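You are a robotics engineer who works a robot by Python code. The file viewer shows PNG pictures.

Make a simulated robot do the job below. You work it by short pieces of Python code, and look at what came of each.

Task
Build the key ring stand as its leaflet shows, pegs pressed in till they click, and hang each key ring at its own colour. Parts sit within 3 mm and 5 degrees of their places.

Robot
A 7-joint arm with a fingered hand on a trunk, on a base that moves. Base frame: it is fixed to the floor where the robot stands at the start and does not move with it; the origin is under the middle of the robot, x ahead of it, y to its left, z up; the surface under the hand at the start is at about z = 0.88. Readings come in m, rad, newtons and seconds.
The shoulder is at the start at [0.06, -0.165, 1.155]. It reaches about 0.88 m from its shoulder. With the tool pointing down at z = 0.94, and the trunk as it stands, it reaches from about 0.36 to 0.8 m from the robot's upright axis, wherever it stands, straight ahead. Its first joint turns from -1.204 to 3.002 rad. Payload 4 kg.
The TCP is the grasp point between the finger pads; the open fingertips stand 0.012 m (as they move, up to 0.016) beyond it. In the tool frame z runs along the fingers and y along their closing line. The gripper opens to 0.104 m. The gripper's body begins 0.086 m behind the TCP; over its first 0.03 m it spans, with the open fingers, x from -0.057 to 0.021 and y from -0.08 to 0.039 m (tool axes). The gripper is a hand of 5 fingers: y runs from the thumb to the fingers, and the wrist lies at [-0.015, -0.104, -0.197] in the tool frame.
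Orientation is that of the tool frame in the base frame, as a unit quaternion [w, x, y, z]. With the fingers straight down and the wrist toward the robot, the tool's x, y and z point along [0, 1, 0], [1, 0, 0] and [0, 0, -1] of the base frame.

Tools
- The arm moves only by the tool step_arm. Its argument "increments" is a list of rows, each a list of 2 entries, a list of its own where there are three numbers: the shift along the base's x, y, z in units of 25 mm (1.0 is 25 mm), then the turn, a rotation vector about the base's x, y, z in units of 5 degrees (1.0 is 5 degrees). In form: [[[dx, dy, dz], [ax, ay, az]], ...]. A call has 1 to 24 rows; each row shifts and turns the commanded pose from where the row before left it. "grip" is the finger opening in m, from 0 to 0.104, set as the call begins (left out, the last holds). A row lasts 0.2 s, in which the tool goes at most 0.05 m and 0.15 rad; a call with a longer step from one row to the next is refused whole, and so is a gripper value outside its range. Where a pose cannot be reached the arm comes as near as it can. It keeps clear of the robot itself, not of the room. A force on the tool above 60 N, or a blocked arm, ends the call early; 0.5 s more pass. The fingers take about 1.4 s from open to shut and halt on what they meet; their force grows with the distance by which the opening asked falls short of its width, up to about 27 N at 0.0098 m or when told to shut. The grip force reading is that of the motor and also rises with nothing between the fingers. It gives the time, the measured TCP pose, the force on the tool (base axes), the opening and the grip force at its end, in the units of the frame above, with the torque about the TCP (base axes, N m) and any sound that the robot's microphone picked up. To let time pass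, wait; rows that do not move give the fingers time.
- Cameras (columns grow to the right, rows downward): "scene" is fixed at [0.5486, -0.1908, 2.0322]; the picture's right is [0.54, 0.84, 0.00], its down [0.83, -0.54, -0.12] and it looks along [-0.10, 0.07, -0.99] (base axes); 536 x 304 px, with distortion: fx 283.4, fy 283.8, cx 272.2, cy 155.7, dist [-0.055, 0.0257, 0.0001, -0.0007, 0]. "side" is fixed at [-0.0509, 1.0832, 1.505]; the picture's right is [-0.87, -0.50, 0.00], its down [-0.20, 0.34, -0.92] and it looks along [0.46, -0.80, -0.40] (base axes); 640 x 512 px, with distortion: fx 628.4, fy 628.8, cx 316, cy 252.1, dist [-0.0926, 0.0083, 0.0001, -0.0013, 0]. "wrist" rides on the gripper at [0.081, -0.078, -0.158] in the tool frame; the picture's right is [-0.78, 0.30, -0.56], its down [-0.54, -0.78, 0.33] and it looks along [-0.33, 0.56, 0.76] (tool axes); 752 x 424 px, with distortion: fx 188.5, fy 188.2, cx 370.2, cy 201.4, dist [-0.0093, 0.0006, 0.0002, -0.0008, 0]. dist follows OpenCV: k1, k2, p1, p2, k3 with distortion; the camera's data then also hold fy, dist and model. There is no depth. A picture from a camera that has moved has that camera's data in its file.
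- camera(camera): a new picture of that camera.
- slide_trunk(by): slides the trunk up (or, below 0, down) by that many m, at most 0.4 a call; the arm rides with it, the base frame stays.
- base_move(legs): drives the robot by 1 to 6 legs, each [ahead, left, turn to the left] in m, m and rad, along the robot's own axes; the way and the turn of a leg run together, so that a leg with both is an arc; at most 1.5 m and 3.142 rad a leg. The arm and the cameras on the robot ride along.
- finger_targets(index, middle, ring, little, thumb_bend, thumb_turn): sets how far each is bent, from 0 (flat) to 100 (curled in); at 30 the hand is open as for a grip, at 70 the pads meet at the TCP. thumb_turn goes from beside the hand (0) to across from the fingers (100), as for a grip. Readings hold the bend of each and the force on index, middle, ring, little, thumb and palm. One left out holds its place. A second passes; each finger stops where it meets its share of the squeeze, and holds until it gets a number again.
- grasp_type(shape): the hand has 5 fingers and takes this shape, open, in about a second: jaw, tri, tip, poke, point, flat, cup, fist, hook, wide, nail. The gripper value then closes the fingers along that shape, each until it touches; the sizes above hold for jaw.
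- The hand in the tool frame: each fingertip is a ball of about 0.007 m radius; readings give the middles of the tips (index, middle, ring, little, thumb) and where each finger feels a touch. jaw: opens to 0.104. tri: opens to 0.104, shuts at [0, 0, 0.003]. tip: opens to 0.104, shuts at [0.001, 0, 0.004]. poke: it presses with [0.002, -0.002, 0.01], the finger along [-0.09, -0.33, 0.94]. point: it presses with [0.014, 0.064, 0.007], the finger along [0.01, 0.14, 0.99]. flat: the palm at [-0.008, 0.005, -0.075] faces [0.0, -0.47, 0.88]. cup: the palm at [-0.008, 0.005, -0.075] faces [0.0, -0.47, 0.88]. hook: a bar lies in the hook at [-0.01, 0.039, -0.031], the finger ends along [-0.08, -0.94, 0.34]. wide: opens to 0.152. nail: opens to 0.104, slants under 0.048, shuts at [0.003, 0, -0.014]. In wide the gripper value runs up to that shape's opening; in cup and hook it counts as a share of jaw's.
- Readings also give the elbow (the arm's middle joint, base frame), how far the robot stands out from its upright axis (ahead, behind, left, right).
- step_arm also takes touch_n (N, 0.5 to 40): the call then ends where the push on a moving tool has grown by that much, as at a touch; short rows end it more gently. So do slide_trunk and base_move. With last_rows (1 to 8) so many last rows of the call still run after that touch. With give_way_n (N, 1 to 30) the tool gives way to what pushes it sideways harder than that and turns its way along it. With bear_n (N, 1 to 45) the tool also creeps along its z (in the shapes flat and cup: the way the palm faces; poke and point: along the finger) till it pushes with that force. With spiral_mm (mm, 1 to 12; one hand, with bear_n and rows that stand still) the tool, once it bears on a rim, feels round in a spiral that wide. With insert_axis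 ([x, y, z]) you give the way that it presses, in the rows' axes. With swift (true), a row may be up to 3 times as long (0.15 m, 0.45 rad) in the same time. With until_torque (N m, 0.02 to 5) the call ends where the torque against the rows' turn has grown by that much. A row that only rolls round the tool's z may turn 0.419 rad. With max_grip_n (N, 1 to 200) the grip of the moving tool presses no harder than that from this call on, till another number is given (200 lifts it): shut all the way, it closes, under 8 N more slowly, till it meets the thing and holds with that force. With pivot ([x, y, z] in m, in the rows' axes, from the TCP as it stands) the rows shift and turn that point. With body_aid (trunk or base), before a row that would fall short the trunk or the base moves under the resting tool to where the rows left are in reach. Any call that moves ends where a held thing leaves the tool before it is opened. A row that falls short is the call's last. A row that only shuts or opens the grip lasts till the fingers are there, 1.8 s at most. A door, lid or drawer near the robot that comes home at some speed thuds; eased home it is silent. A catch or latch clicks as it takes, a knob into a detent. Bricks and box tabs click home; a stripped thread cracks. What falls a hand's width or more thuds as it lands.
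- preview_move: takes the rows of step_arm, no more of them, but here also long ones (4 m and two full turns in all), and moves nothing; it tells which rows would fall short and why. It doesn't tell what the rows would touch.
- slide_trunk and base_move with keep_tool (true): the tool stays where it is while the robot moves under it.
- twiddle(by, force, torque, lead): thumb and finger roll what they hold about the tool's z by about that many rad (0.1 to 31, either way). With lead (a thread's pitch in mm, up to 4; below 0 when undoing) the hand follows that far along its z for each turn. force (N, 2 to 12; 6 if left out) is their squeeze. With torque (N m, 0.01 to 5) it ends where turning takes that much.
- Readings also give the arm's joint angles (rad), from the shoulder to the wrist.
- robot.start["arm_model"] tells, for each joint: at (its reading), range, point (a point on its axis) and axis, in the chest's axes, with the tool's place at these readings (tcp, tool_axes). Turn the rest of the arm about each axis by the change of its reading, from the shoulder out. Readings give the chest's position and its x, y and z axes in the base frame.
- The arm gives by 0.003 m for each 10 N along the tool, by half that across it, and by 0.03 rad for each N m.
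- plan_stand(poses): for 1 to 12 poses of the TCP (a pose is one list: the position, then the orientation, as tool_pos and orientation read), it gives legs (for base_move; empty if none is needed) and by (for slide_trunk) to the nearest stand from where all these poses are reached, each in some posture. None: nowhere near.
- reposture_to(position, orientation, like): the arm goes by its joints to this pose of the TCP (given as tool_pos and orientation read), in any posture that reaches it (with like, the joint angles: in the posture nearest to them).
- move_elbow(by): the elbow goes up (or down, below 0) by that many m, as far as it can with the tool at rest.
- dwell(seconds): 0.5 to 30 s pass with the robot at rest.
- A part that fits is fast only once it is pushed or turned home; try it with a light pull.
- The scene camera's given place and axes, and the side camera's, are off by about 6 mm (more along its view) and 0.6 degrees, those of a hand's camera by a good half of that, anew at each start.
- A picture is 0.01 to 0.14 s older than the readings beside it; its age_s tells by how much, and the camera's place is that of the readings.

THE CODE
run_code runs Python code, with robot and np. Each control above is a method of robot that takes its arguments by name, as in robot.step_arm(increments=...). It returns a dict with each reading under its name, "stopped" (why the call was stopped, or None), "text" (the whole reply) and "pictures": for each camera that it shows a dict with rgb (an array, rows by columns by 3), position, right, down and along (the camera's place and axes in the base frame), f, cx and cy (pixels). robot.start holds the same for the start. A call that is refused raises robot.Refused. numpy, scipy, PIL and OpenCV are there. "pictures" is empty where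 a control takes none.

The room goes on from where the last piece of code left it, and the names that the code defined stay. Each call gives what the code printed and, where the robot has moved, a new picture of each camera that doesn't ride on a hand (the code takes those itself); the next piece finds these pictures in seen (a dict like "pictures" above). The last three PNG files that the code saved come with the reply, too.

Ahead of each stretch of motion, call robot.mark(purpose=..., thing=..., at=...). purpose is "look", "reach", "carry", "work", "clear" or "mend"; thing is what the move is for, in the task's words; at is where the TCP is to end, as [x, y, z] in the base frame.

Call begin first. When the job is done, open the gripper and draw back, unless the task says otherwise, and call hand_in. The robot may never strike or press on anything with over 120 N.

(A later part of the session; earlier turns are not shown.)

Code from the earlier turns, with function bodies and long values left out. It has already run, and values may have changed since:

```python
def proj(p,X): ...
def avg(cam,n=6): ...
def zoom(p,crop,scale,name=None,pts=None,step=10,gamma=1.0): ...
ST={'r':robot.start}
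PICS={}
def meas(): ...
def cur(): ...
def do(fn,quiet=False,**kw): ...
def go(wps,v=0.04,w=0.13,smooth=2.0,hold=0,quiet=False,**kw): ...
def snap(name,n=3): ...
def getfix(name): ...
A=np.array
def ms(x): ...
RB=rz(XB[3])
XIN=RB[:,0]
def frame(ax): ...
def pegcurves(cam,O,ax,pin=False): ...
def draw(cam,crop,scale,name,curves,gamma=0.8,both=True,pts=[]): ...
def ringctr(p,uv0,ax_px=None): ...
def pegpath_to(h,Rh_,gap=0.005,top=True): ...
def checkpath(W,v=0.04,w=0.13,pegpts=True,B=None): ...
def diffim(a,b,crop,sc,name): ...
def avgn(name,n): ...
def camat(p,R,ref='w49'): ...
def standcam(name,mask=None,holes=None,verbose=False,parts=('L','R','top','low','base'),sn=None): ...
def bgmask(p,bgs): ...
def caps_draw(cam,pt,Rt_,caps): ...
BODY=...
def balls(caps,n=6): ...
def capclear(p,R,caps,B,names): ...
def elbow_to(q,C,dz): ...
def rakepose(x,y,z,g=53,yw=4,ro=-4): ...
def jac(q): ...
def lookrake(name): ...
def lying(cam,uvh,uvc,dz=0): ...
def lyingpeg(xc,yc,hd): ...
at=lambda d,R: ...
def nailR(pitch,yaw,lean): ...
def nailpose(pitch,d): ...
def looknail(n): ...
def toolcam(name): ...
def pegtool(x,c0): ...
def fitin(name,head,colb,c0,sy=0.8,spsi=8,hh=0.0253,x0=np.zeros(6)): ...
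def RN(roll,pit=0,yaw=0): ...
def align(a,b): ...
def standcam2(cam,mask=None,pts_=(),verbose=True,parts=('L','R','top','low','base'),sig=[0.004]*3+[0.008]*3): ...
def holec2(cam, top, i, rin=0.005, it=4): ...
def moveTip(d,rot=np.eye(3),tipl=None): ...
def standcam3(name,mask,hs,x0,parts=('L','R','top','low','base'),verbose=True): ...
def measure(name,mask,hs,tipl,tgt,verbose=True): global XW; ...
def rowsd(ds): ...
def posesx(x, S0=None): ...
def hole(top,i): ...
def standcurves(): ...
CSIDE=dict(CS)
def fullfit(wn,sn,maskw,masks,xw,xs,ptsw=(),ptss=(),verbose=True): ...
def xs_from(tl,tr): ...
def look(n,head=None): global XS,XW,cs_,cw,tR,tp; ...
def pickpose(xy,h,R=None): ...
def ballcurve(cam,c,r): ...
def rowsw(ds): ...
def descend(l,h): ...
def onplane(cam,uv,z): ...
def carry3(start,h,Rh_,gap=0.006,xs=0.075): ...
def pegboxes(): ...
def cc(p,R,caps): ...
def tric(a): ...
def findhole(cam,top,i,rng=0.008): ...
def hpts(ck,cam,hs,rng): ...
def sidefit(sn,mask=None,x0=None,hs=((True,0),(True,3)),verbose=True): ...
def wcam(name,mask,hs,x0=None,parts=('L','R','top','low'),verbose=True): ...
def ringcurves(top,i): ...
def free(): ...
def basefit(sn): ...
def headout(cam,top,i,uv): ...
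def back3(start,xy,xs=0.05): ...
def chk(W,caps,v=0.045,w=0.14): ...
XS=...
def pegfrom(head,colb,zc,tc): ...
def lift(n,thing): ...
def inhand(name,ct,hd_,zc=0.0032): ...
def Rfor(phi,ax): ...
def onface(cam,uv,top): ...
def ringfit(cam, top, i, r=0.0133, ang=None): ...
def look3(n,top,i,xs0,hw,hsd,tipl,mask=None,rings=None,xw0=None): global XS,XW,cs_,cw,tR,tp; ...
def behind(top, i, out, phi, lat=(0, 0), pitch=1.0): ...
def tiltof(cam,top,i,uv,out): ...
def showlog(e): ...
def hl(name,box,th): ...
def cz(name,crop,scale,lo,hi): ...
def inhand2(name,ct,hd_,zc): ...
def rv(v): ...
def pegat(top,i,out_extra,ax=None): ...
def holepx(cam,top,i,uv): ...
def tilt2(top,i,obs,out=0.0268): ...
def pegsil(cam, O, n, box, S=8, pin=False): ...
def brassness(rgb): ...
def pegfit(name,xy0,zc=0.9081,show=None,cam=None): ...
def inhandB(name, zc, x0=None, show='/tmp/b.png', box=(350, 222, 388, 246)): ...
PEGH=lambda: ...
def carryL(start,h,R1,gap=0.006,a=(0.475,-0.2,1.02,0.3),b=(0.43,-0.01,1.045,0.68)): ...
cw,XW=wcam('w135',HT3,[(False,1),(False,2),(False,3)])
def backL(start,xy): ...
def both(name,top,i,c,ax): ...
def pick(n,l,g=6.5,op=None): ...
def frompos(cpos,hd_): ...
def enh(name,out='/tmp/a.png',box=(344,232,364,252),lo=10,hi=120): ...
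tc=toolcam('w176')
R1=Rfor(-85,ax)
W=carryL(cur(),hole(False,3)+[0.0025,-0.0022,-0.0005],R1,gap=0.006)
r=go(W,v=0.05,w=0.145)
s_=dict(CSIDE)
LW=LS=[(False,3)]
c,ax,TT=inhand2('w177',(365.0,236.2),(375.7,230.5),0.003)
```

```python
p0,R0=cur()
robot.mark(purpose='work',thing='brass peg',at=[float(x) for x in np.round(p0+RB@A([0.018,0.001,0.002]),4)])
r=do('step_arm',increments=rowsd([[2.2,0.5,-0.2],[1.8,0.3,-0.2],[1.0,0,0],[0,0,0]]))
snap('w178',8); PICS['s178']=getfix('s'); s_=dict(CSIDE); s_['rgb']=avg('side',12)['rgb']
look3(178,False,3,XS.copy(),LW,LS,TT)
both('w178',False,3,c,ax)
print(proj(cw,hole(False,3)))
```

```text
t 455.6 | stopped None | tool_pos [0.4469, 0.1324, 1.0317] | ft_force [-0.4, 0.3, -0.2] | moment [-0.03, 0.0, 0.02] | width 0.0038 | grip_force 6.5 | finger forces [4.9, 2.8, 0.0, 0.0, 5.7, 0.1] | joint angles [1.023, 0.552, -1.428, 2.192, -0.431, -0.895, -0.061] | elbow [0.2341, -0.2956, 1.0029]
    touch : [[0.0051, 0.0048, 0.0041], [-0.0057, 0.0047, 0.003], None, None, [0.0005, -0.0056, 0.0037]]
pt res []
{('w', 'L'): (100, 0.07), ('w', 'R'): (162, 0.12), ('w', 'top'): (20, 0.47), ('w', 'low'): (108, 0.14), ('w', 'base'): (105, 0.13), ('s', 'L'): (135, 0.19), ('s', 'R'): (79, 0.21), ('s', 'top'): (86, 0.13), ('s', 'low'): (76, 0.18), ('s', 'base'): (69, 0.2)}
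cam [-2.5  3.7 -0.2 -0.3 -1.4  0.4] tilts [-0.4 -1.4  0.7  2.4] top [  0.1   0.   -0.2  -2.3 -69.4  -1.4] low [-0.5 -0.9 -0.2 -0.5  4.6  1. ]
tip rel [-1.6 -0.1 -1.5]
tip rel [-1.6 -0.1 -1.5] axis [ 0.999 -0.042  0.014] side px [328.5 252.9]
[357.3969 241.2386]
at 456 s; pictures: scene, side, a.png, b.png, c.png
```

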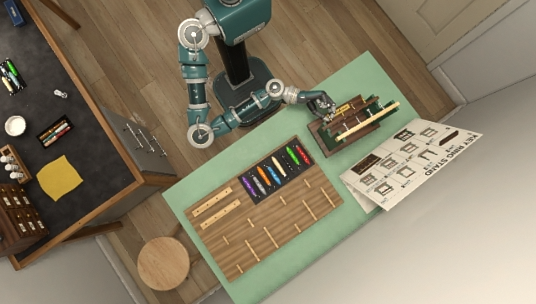

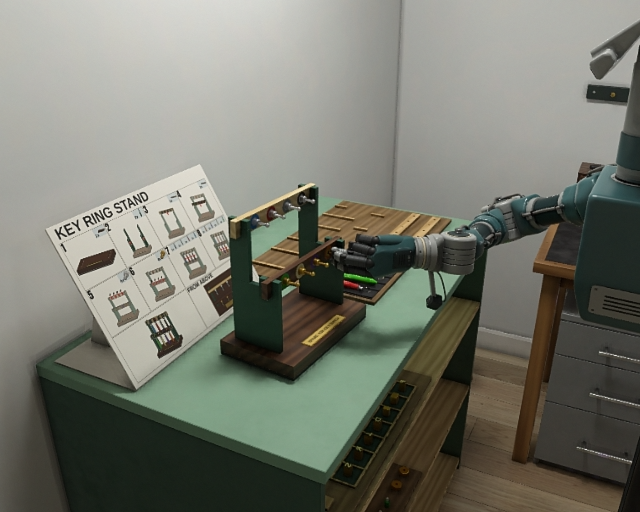

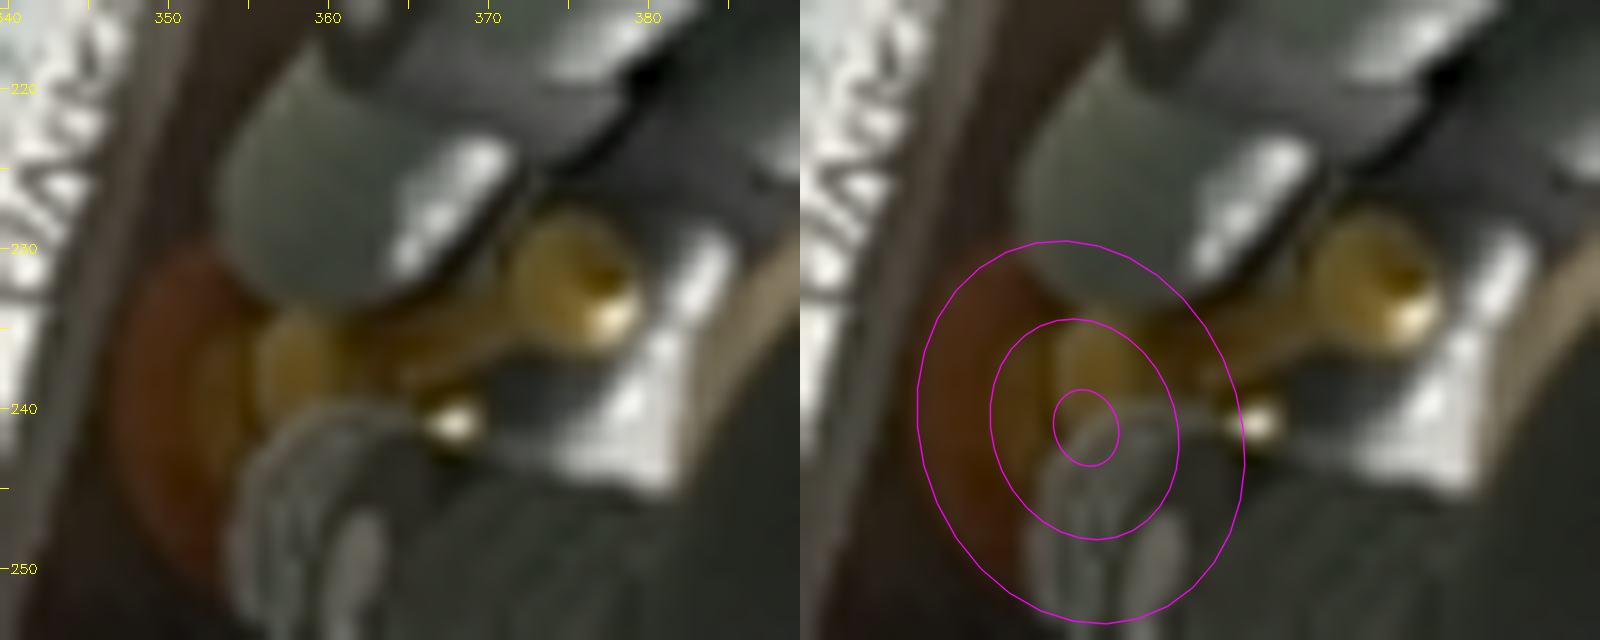

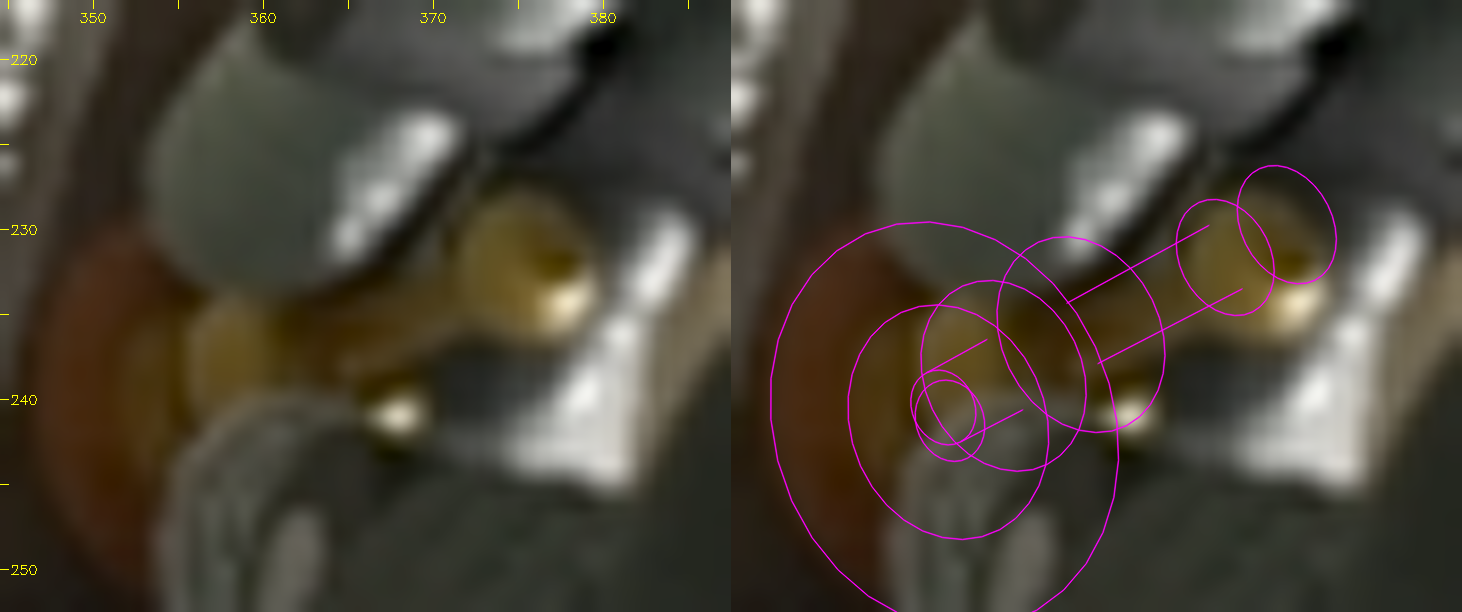

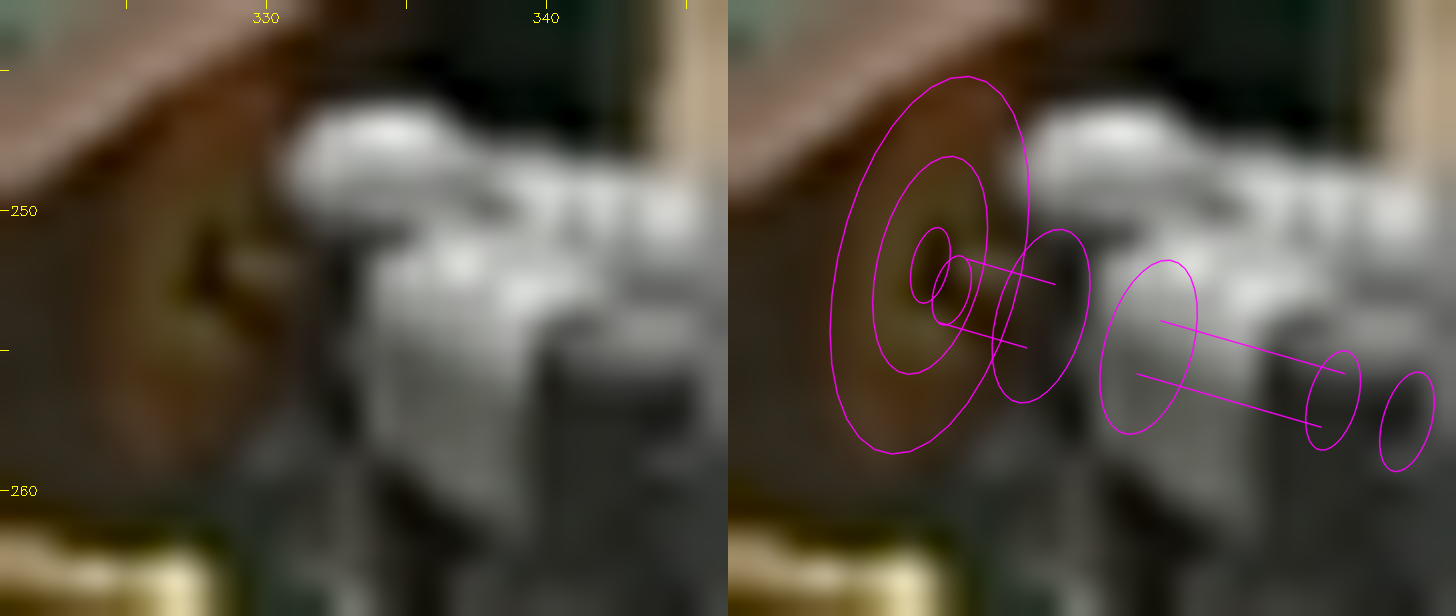

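```python
c,ax,TT=inhand2('w178',(364.7,236.5),(375.3,232.4),0.003)
both('w178',False,3,c,ax)
print(ST['r']['fingertips'])
```

```text
collar top [ 0.6 -1.   3. ] axis [-0.002 -0.026  1.   ] tip [ 0.5 -1.5 18.5]
tip rel [-1.6  0.8 -2. ] axis [0.999 0.044 0.001] side px [328.2 253.2]
[[0.0085, 0.0077, 0.0045], [-0.0093, 0.0062, 0.0029], [-0.0251, -0.0054, -0.0657], [-0.0374, -0.0053, -0.0706], [-0.0002, -0.0096, 0.0027]]
at 456 s; pictures: b.png, c.png
```

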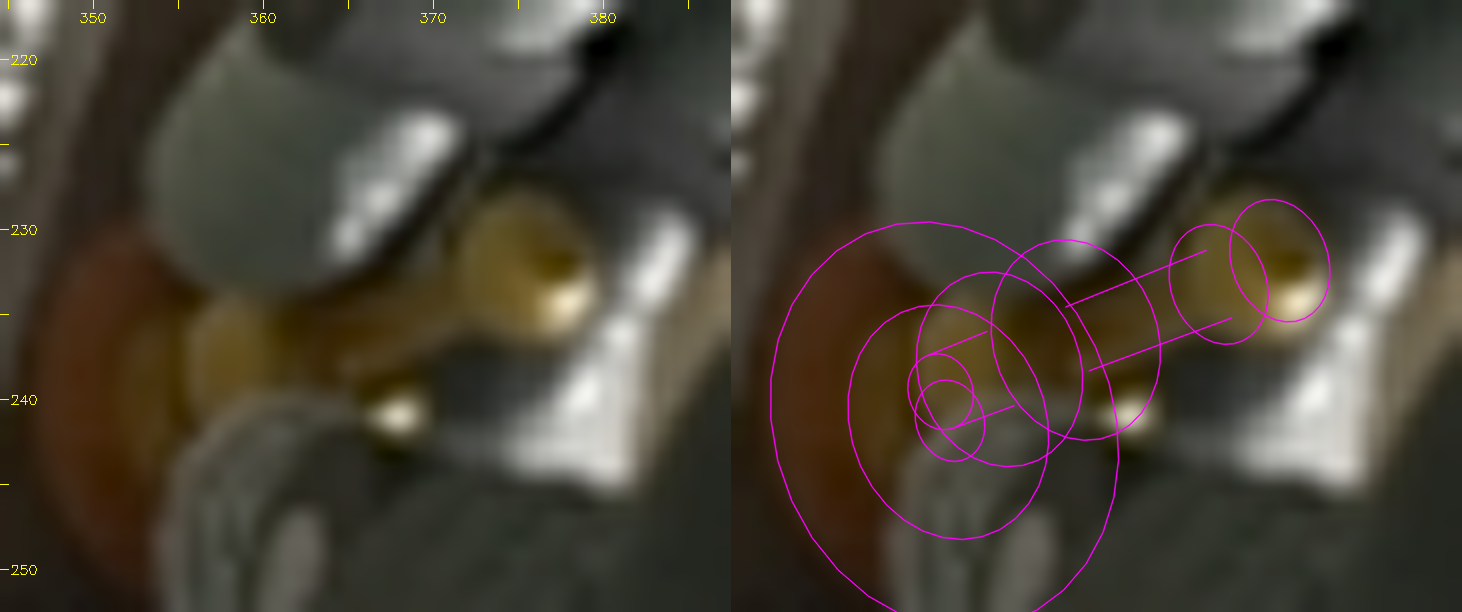

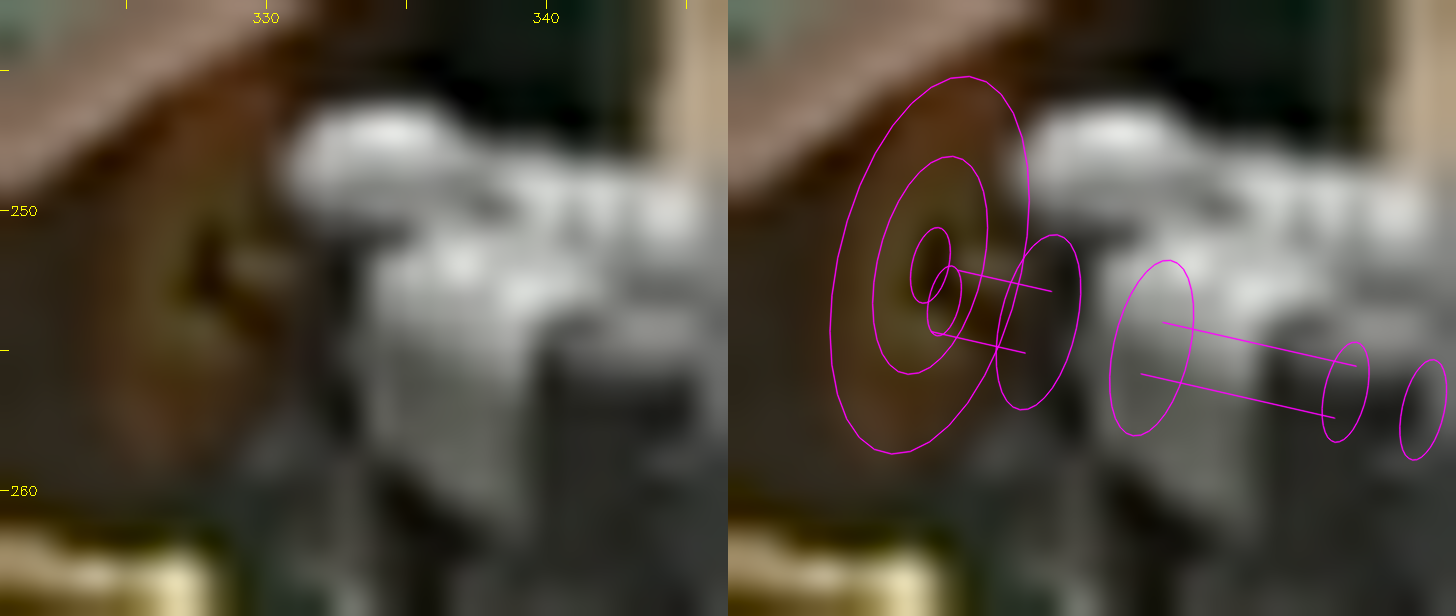

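```python
print(cur()[0],meas()[0])
r=do('step_arm',increments=rowsd([[0.3,-0.7,0.8],[1.0,0,0],[1.2,0,0],[1.2,0,0.1]]+[[1.15,0,0.6]]*4+[[1.2,0,0]]*3),touch_n=5)
snap('w179',8); PICS['s179']=getfix('s'); s_=dict(CSIDE); s_['rgb']=avg('side',12)['rgb']
look3(179,False,3,xs_from(0.033,0.03),LW,LS,TT)
both('w179',False,3,c,ax)
print(proj(cw,hole(False,3)))
```

```text
[0.4474 0.1319 1.0342] [0.4466 0.1303 1.0331]
t 458.6 | stopped stopped in row 11: the force on the tool changed by as much as was asked; the commanded pose now lies on the row's line, as far along as the tool got | tool_pos [0.4559, 0.1332, 1.0364] | ft_force [-1.7, 1.0, 1.2] | moment [-0.01, 0.0, -0.01] | width 0.0043 | grip_force 6.8 | finger forces [7.1, 6.0, 0.0, 0.0, 6.2, 0.0] | joint angles [1.037, 0.553, -1.415, 2.171, -0.41, -0.874, -0.063] | elbow [0.2373, -0.2951, 1.007]
    touch : [[0.0057, 0.0053, 0.0046], [-0.0043, 0.0037, 0.0061], None, None, [-0.0001, -0.0053, 0.003]]
    stopped in row 11 : the force on the tool changed by as much as was asked; the commanded pose now lies on the row's line, as far along as the tool got
pt res [[0.21, -1.03]]
{('w', 'L'): (106, 0.1), ('w', 'R'): (154, 0.14), ('w', 'top'): (17, 0.38), ('w', 'low'): (112, 0.27), ('w', 'base'): (107, 0.14), ('s', 'L'): (123, 0.2), ('s', 'R'): (85, 0.13), ('s', 'top'): (77, 0.1), ('s', 'low'): (62, 0.35), ('s', 'base'): (67, 0.19)}
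cam [-2.5  1.9  0.1  0.9 -1.7 -0.4] tilts [-0.7 32.3 -1.3  0.8] top [  9.1  -0.5  -3.1 -34.5  10.1 -19.1] low [ 1.7 -1.5  1.3 -2.8 12.3  5.4]
tip rel [4.  1.  0.6]
tip rel [4.  1.  0.6] axis [0.999 0.044 0.003] side px [324.7 250.2]
[358.1287 239.3331]
at 459 s; pictures: scene, side, a.png, b.png, c.png
```

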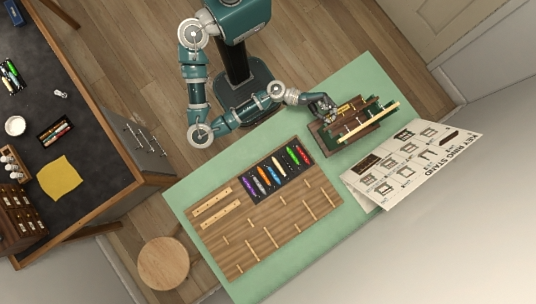

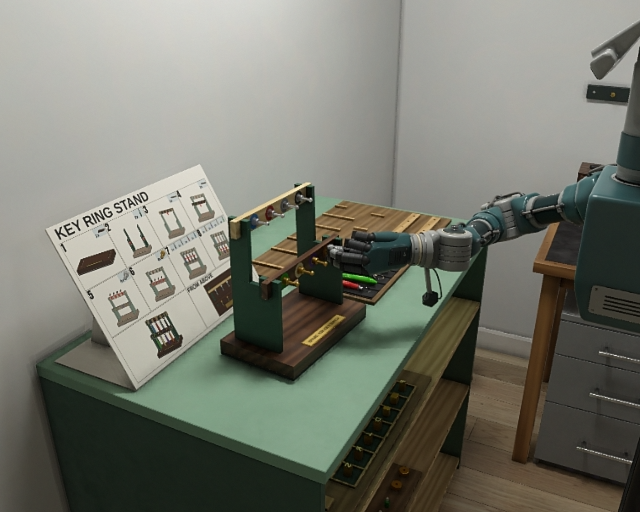

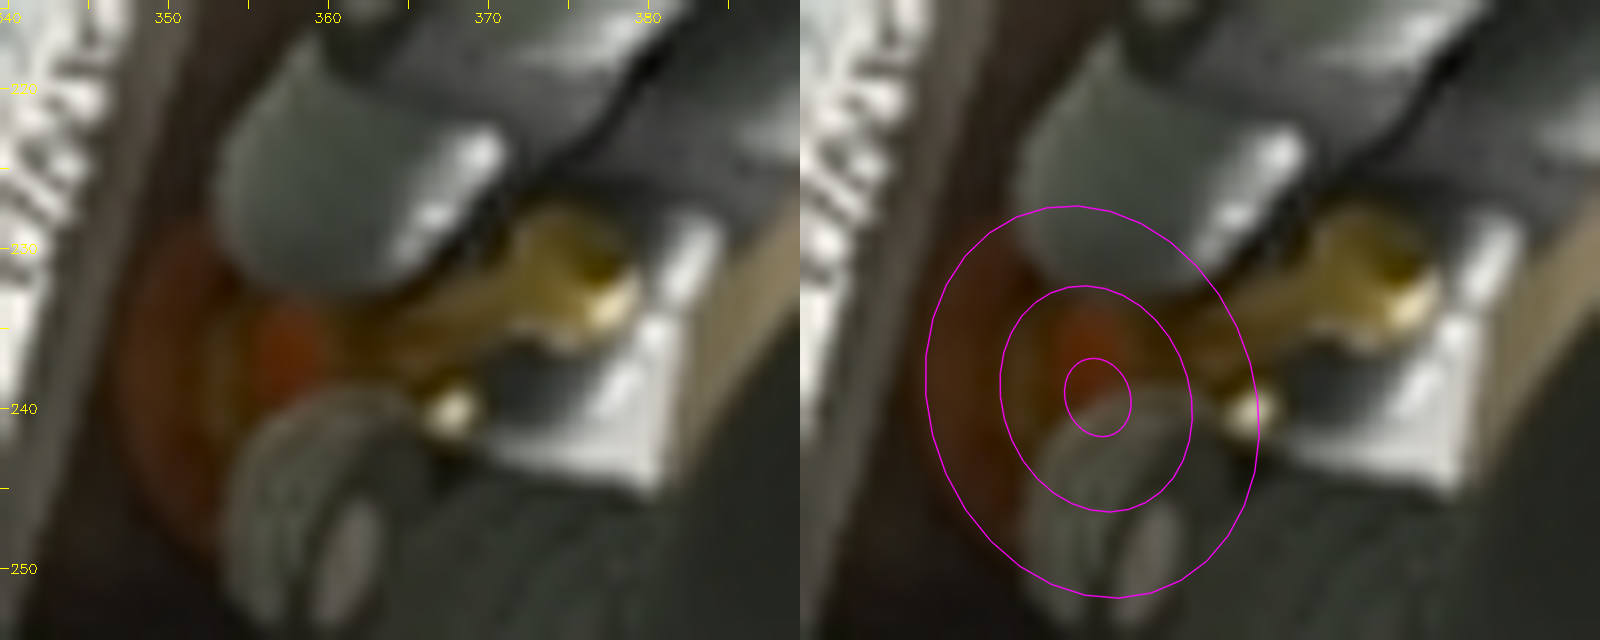

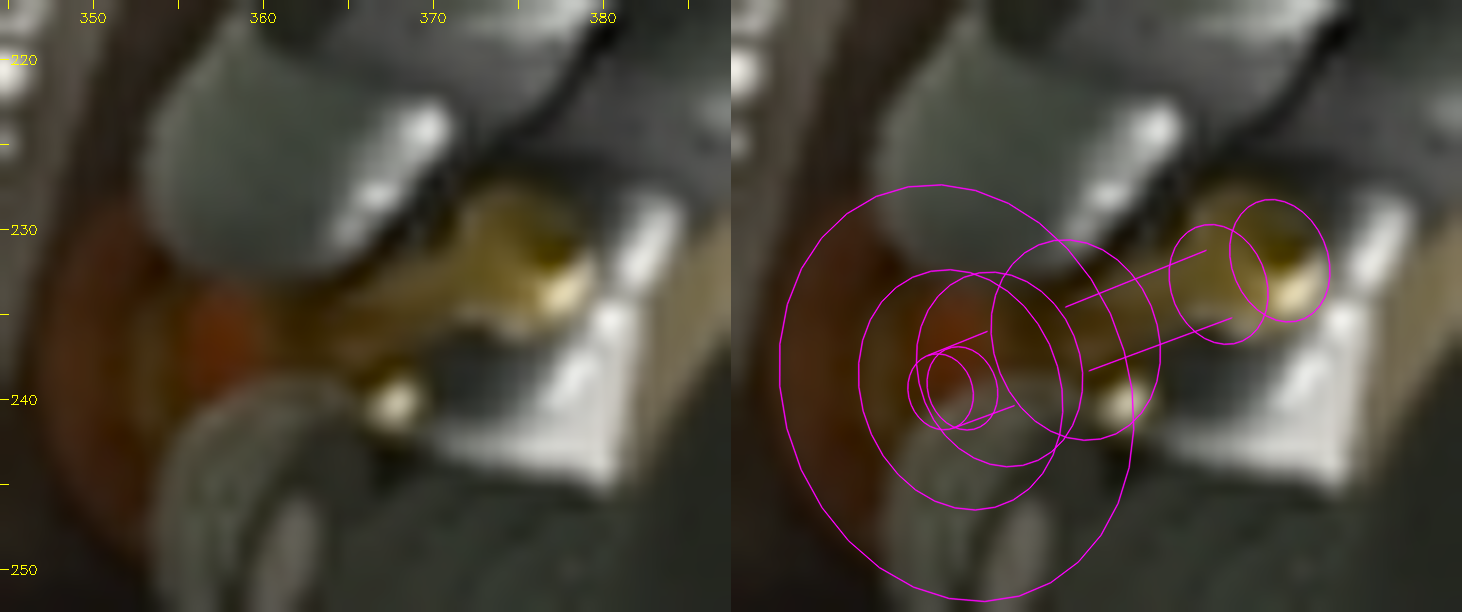

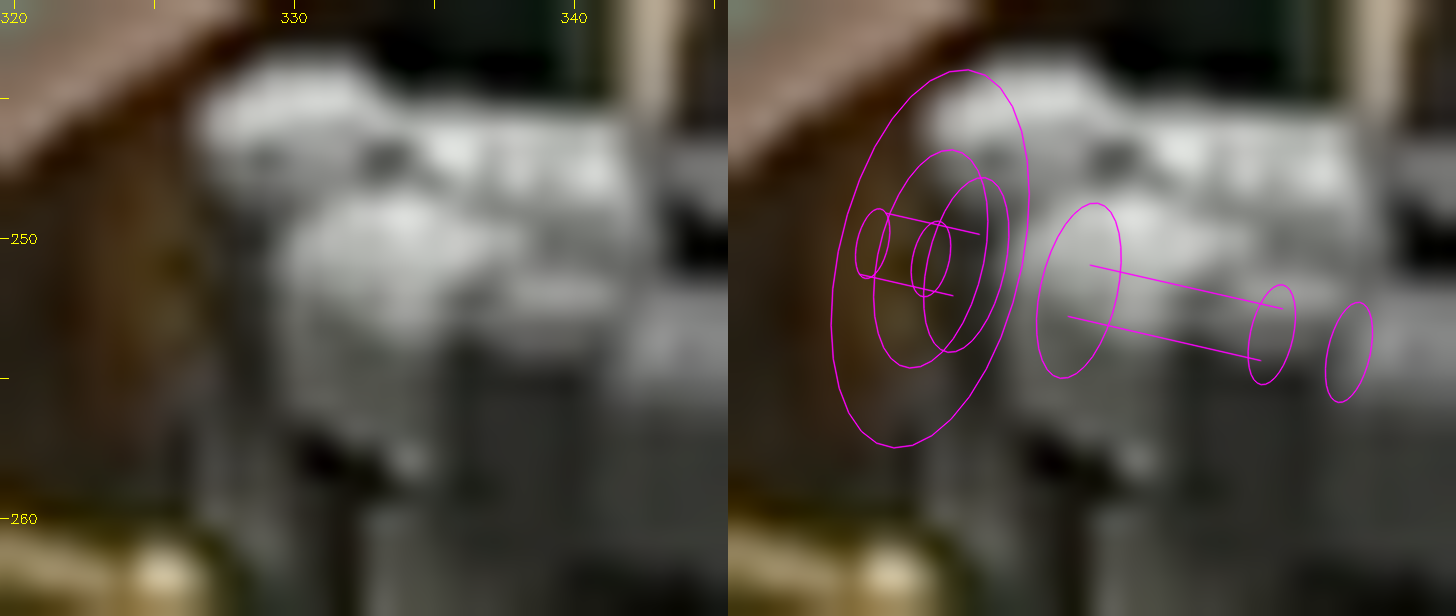

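```python
xs0=xs_from(0.0,0.033); print(np.round(xs0*1000,1))
look3(179,False,3,xs0,LW,LS,TT,rings=[])
look3(179,False,3,XS.copy(),LW,LS,TT,rings=[])
c,ax,TT=inhand2('w179',(364.6,235.8),(375.0,231.8),0.003)
both('w179',False,3,c,ax)
```

```text
[  0.   33.    0.    0.    3.8   0.    0.4   0.    8.2  36.3   2.2   0.    1.4 -13.6   8.2  21.2]
pt res []
{('w', 'L'): (106, 0.08), ('w', 'R'): (163, 0.13), ('w', 'top'): (20, 0.33), ('w', 'low'): (111, 0.18), ('w', 'base'): (107, 0.15), ('s', 'L'): (131, 0.2), ('s', 'R'): (82, 0.13), ('s', 'top'): (77, 0.1), ('s', 'low'): (75, 0.19), ('s', 'base'): (67, 0.19)}
cam [-2.3  2.   0.   1.2 -1.7 -0.3] tilts [-0.4 32.5 -0.7  0.8] top [  5.7  -0.2  -1.  -16.5   9.7  13.2] low [  2.3  -0.    1.3 -12.5  -5.5  26.5]
tip rel [ 2.1 -0.4 -0.2]
pt res []
{('w', 'L'): (106, 0.08), ('w', 'R'): (159, 0.13), ('w', 'top'): (20, 0.32), ('w', 'low'): (113, 0.2), ('w', 'base'): (107, 0.16), ('s', 'L'): (130, 0.2), ('s', 'R'): (80, 0.14), ('s', 'top'): (76, 0.1), ('s', 'low'): (76, 0.22), ('s', 'base'): (67, 0.19)}
cam [-2.4  2.   0.   1.2 -1.7 -0.5] tilts [-0.3 32.5 -0.7  0.8] top [  5.7  -0.2  -1.  -17.2   6.3  12.8] low [  2.4   0.1   1.4 -12.7 -13.8  27.9]
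tip rel [ 1.9 -0.6 -0.3]
collar top [ 0.9 -0.4  3. ] axis [-0.01  -0.013  1.   ] tip [ 0.8 -0.7 18.5]
tip rel [ 1.8  0.3 -0.4] axis [0.998 0.056 0.012] side px [324.4 250.5]
at 459 s; pictures: a.png, b.png, c.png
```

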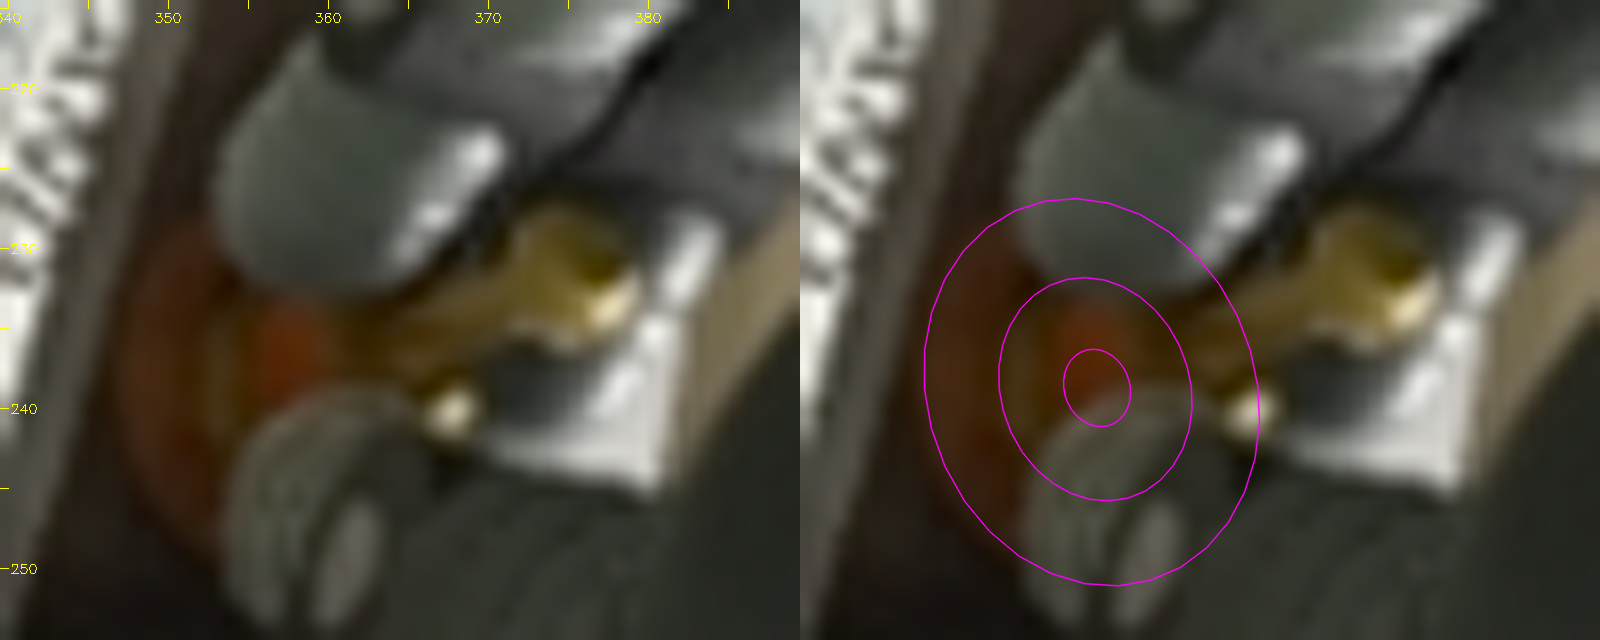

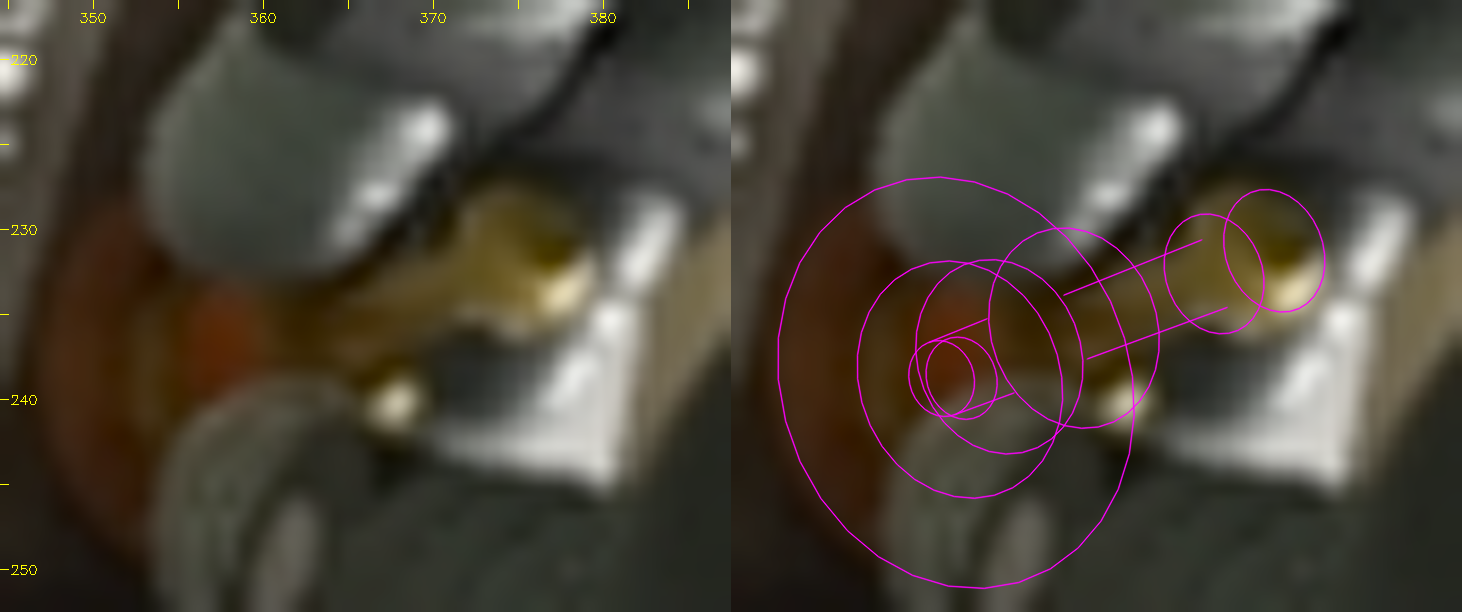

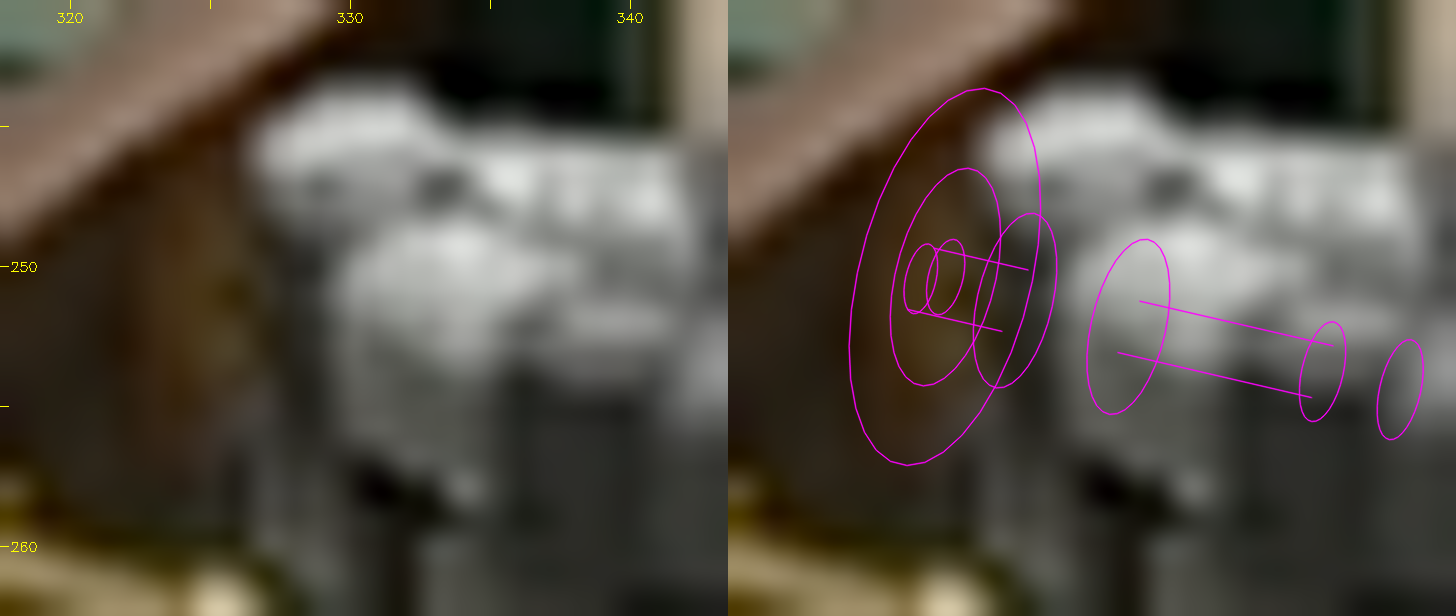

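```python
r=do('step_arm',increments=rowsd([[1.2,0.05,-0.05]]*7),touch_n=7)
snap('w180',8); PICS['s180']=getfix('s'); s_=dict(CSIDE); s_['rgb']=avg('side',12)['rgb']
print(r['fingertips'])
c_=np.round(proj(s_,hole(False,3))).astype(int)
zoom(s_,(215,170,375,330),6,'/tmp/c.png',gamma=0.7,step=20)
zoom(PICS['w180'],(340,215,388,255),18,'/tmp/b.png',gamma=0.7,step=5)
```

```text
t 460.3 | stopped None | tool_pos [0.4605, 0.1336, 1.0346] | ft_force [-8.5, 0.1, 1.7] | moment [0.04, 0.01, 0.01] | width 0.0045 | grip_force 6.9 | finger forces [6.1, 5.4, 0.0, 0.0, 7.1, 0.1] | joint angles [1.035, 0.552, -1.412, 2.152, -0.41, -0.853, -0.056] | elbow [0.2358, -0.2957, 1.0089]
    touch : [[0.0066, 0.0052, 0.0028], [-0.0042, 0.0053, 0.0049], None, None, [0.0001, -0.0047, 0.0033]]
[[0.0085, 0.0077, 0.0045], [-0.008, 0.0065, 0.0028], [-0.0251, -0.0054, -0.0657], [-0.0374, -0.0053, -0.0706], [-0.0002, -0.0105, 0.002]]
at 460 s; pictures: scene, side, c.png, b.png
```

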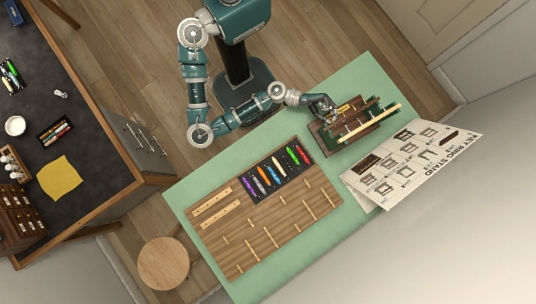

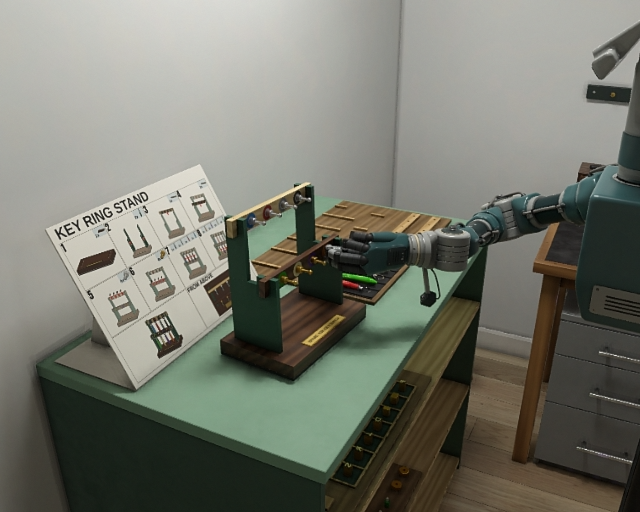

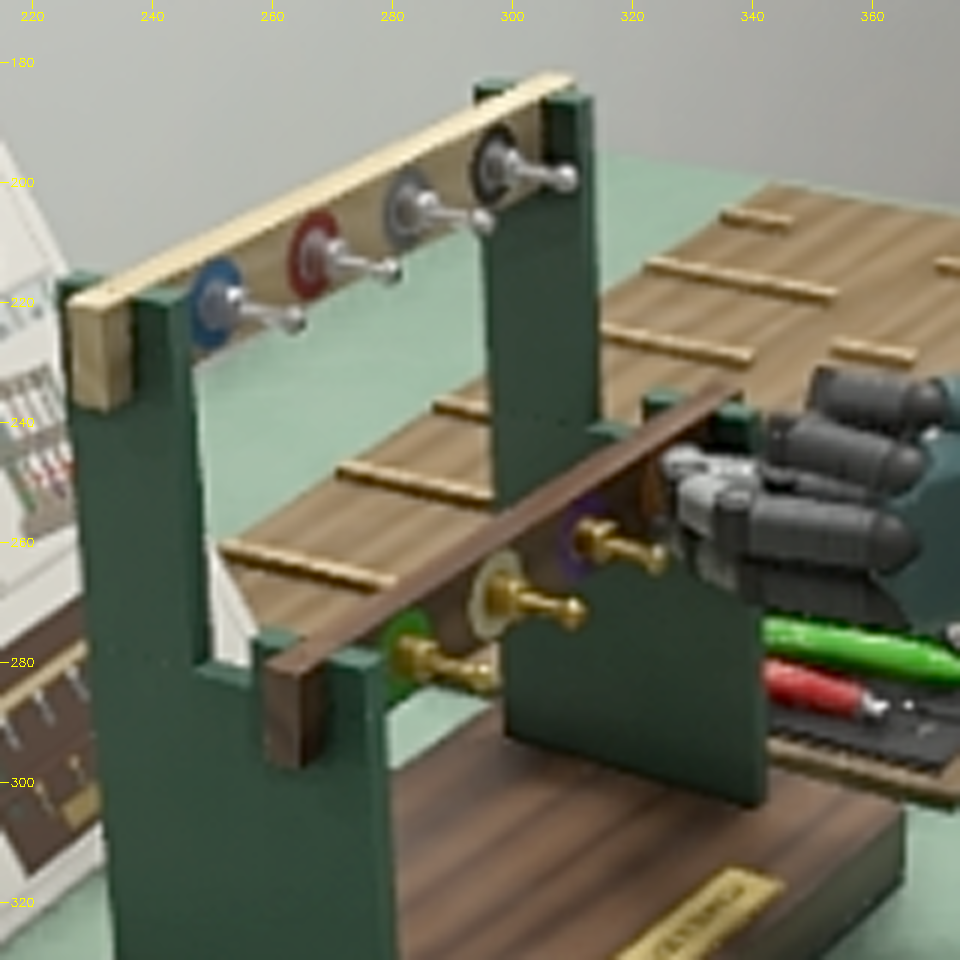

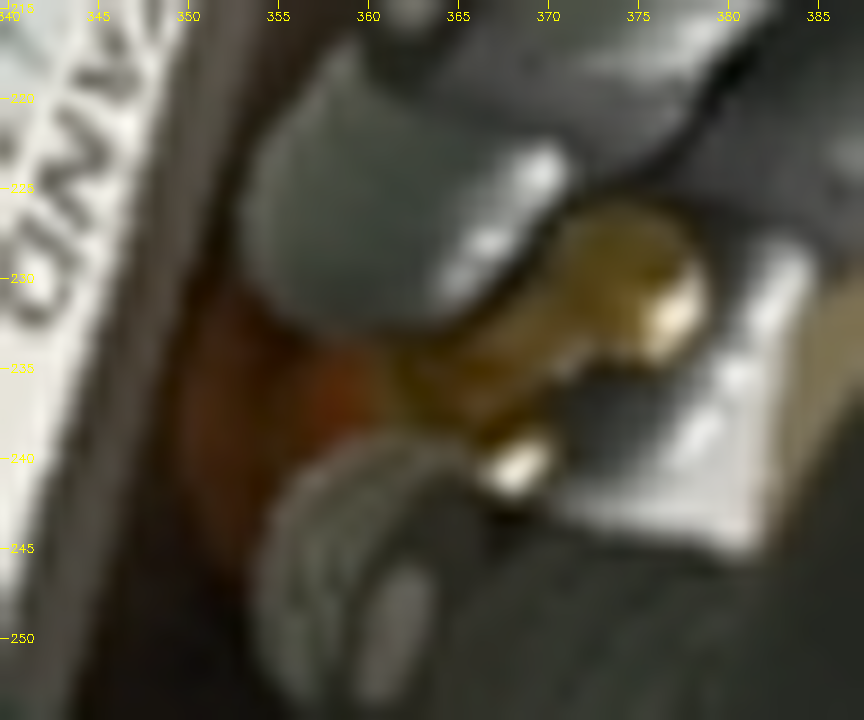

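```python
look3(180,False,3,xs_from(0.033,0.034),LW,LS,TT,rings=[])
look3(180,False,3,XS.copy(),LW,LS,TT,rings=[])
for zc in (0.003,0.0015):
    c,ax,TT=inhand2('w180',(365.3,236.2),(374.5,230.3),zc)
    both('w180',False,3,c,ax)
print(headout(cw,False,3,(374.5,230.3)))
for out in (0.029,0.030,0.031): tiltof(cw,False,3,(374.5,230.3),out)
```

```text
pt res []
{('w', 'L'): (97, 0.11), ('w', 'R'): (152, 0.15), ('w', 'top'): (16, 0.16), ('w', 'low'): (101, 0.14), ('w', 'base'): (110, 0.17), ('s', 'L'): (142, 0.17), ('s', 'R'): (77, 0.12), ('s', 'top'): (89, 0.09), ('s', 'low'): (75, 0.21), ('s', 'base'): (68, 0.21)}
cam [-2.2  2.4 -1.6  1.2 -1.6 -0.3] tilts [28.9 36.2 -4.9 -1.9] top [ 7.5  0.   0.5 -3.4  3.4  6.3] low [ 4.7 -0.4  2.5 -3.1  6.7  7.7]
tip rel [ 4.6  1.6 -2. ]
pt res []
{('w', 'L'): (97, 0.11), ('w', 'R'): (153, 0.15), ('w', 'top'): (16, 0.16), ('w', 'low'): (101, 0.14), ('w', 'base'): (110, 0.17), ('s', 'L'): (142, 0.17), ('s', 'R'): (77, 0.12), ('s', 'top'): (89, 0.09), ('s', 'low'): (75, 0.21), ('s', 'base'): (68, 0.21)}
cam [-2.2  2.4 -1.6  1.2 -1.6 -0.3] tilts [28.9 36.3 -4.9 -1.8] top [ 7.5  0.   0.5 -3.7  1.4  6.3] low [ 4.7 -0.4  2.5 -3.2  5.7  7.7]
tip rel [ 4.6  1.6 -2. ]
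collar top [ 0.  -0.4  3. ] axis [-0.109 -0.075  0.991] tip [-1.7 -1.6 18.4]
tip rel [4.5 0.5 0.4] axis [ 0.994 -0.011  0.105] side px [322.8 249.4]
collar top [ 0.8 -1.1  1.5] axis [-0.113 -0.069  0.991] tip [-1.  -2.2 16.9]
tip rel [ 3.1 -0.2 -0.4] axis [ 0.994 -0.006  0.109] side px [323.7 249.8]
(np.float64(27.0), array([1.27, 2.98]))
head offset y,z mm [ 1.1 -3.3] tilt 6.9
head offset y,z mm [ 0.5 -3.9] tilt 7.6
head offset y,z mm [-0.1 -4.6] tilt 8.4
at 460 s; pictures: a.png, b.png, c.png
```

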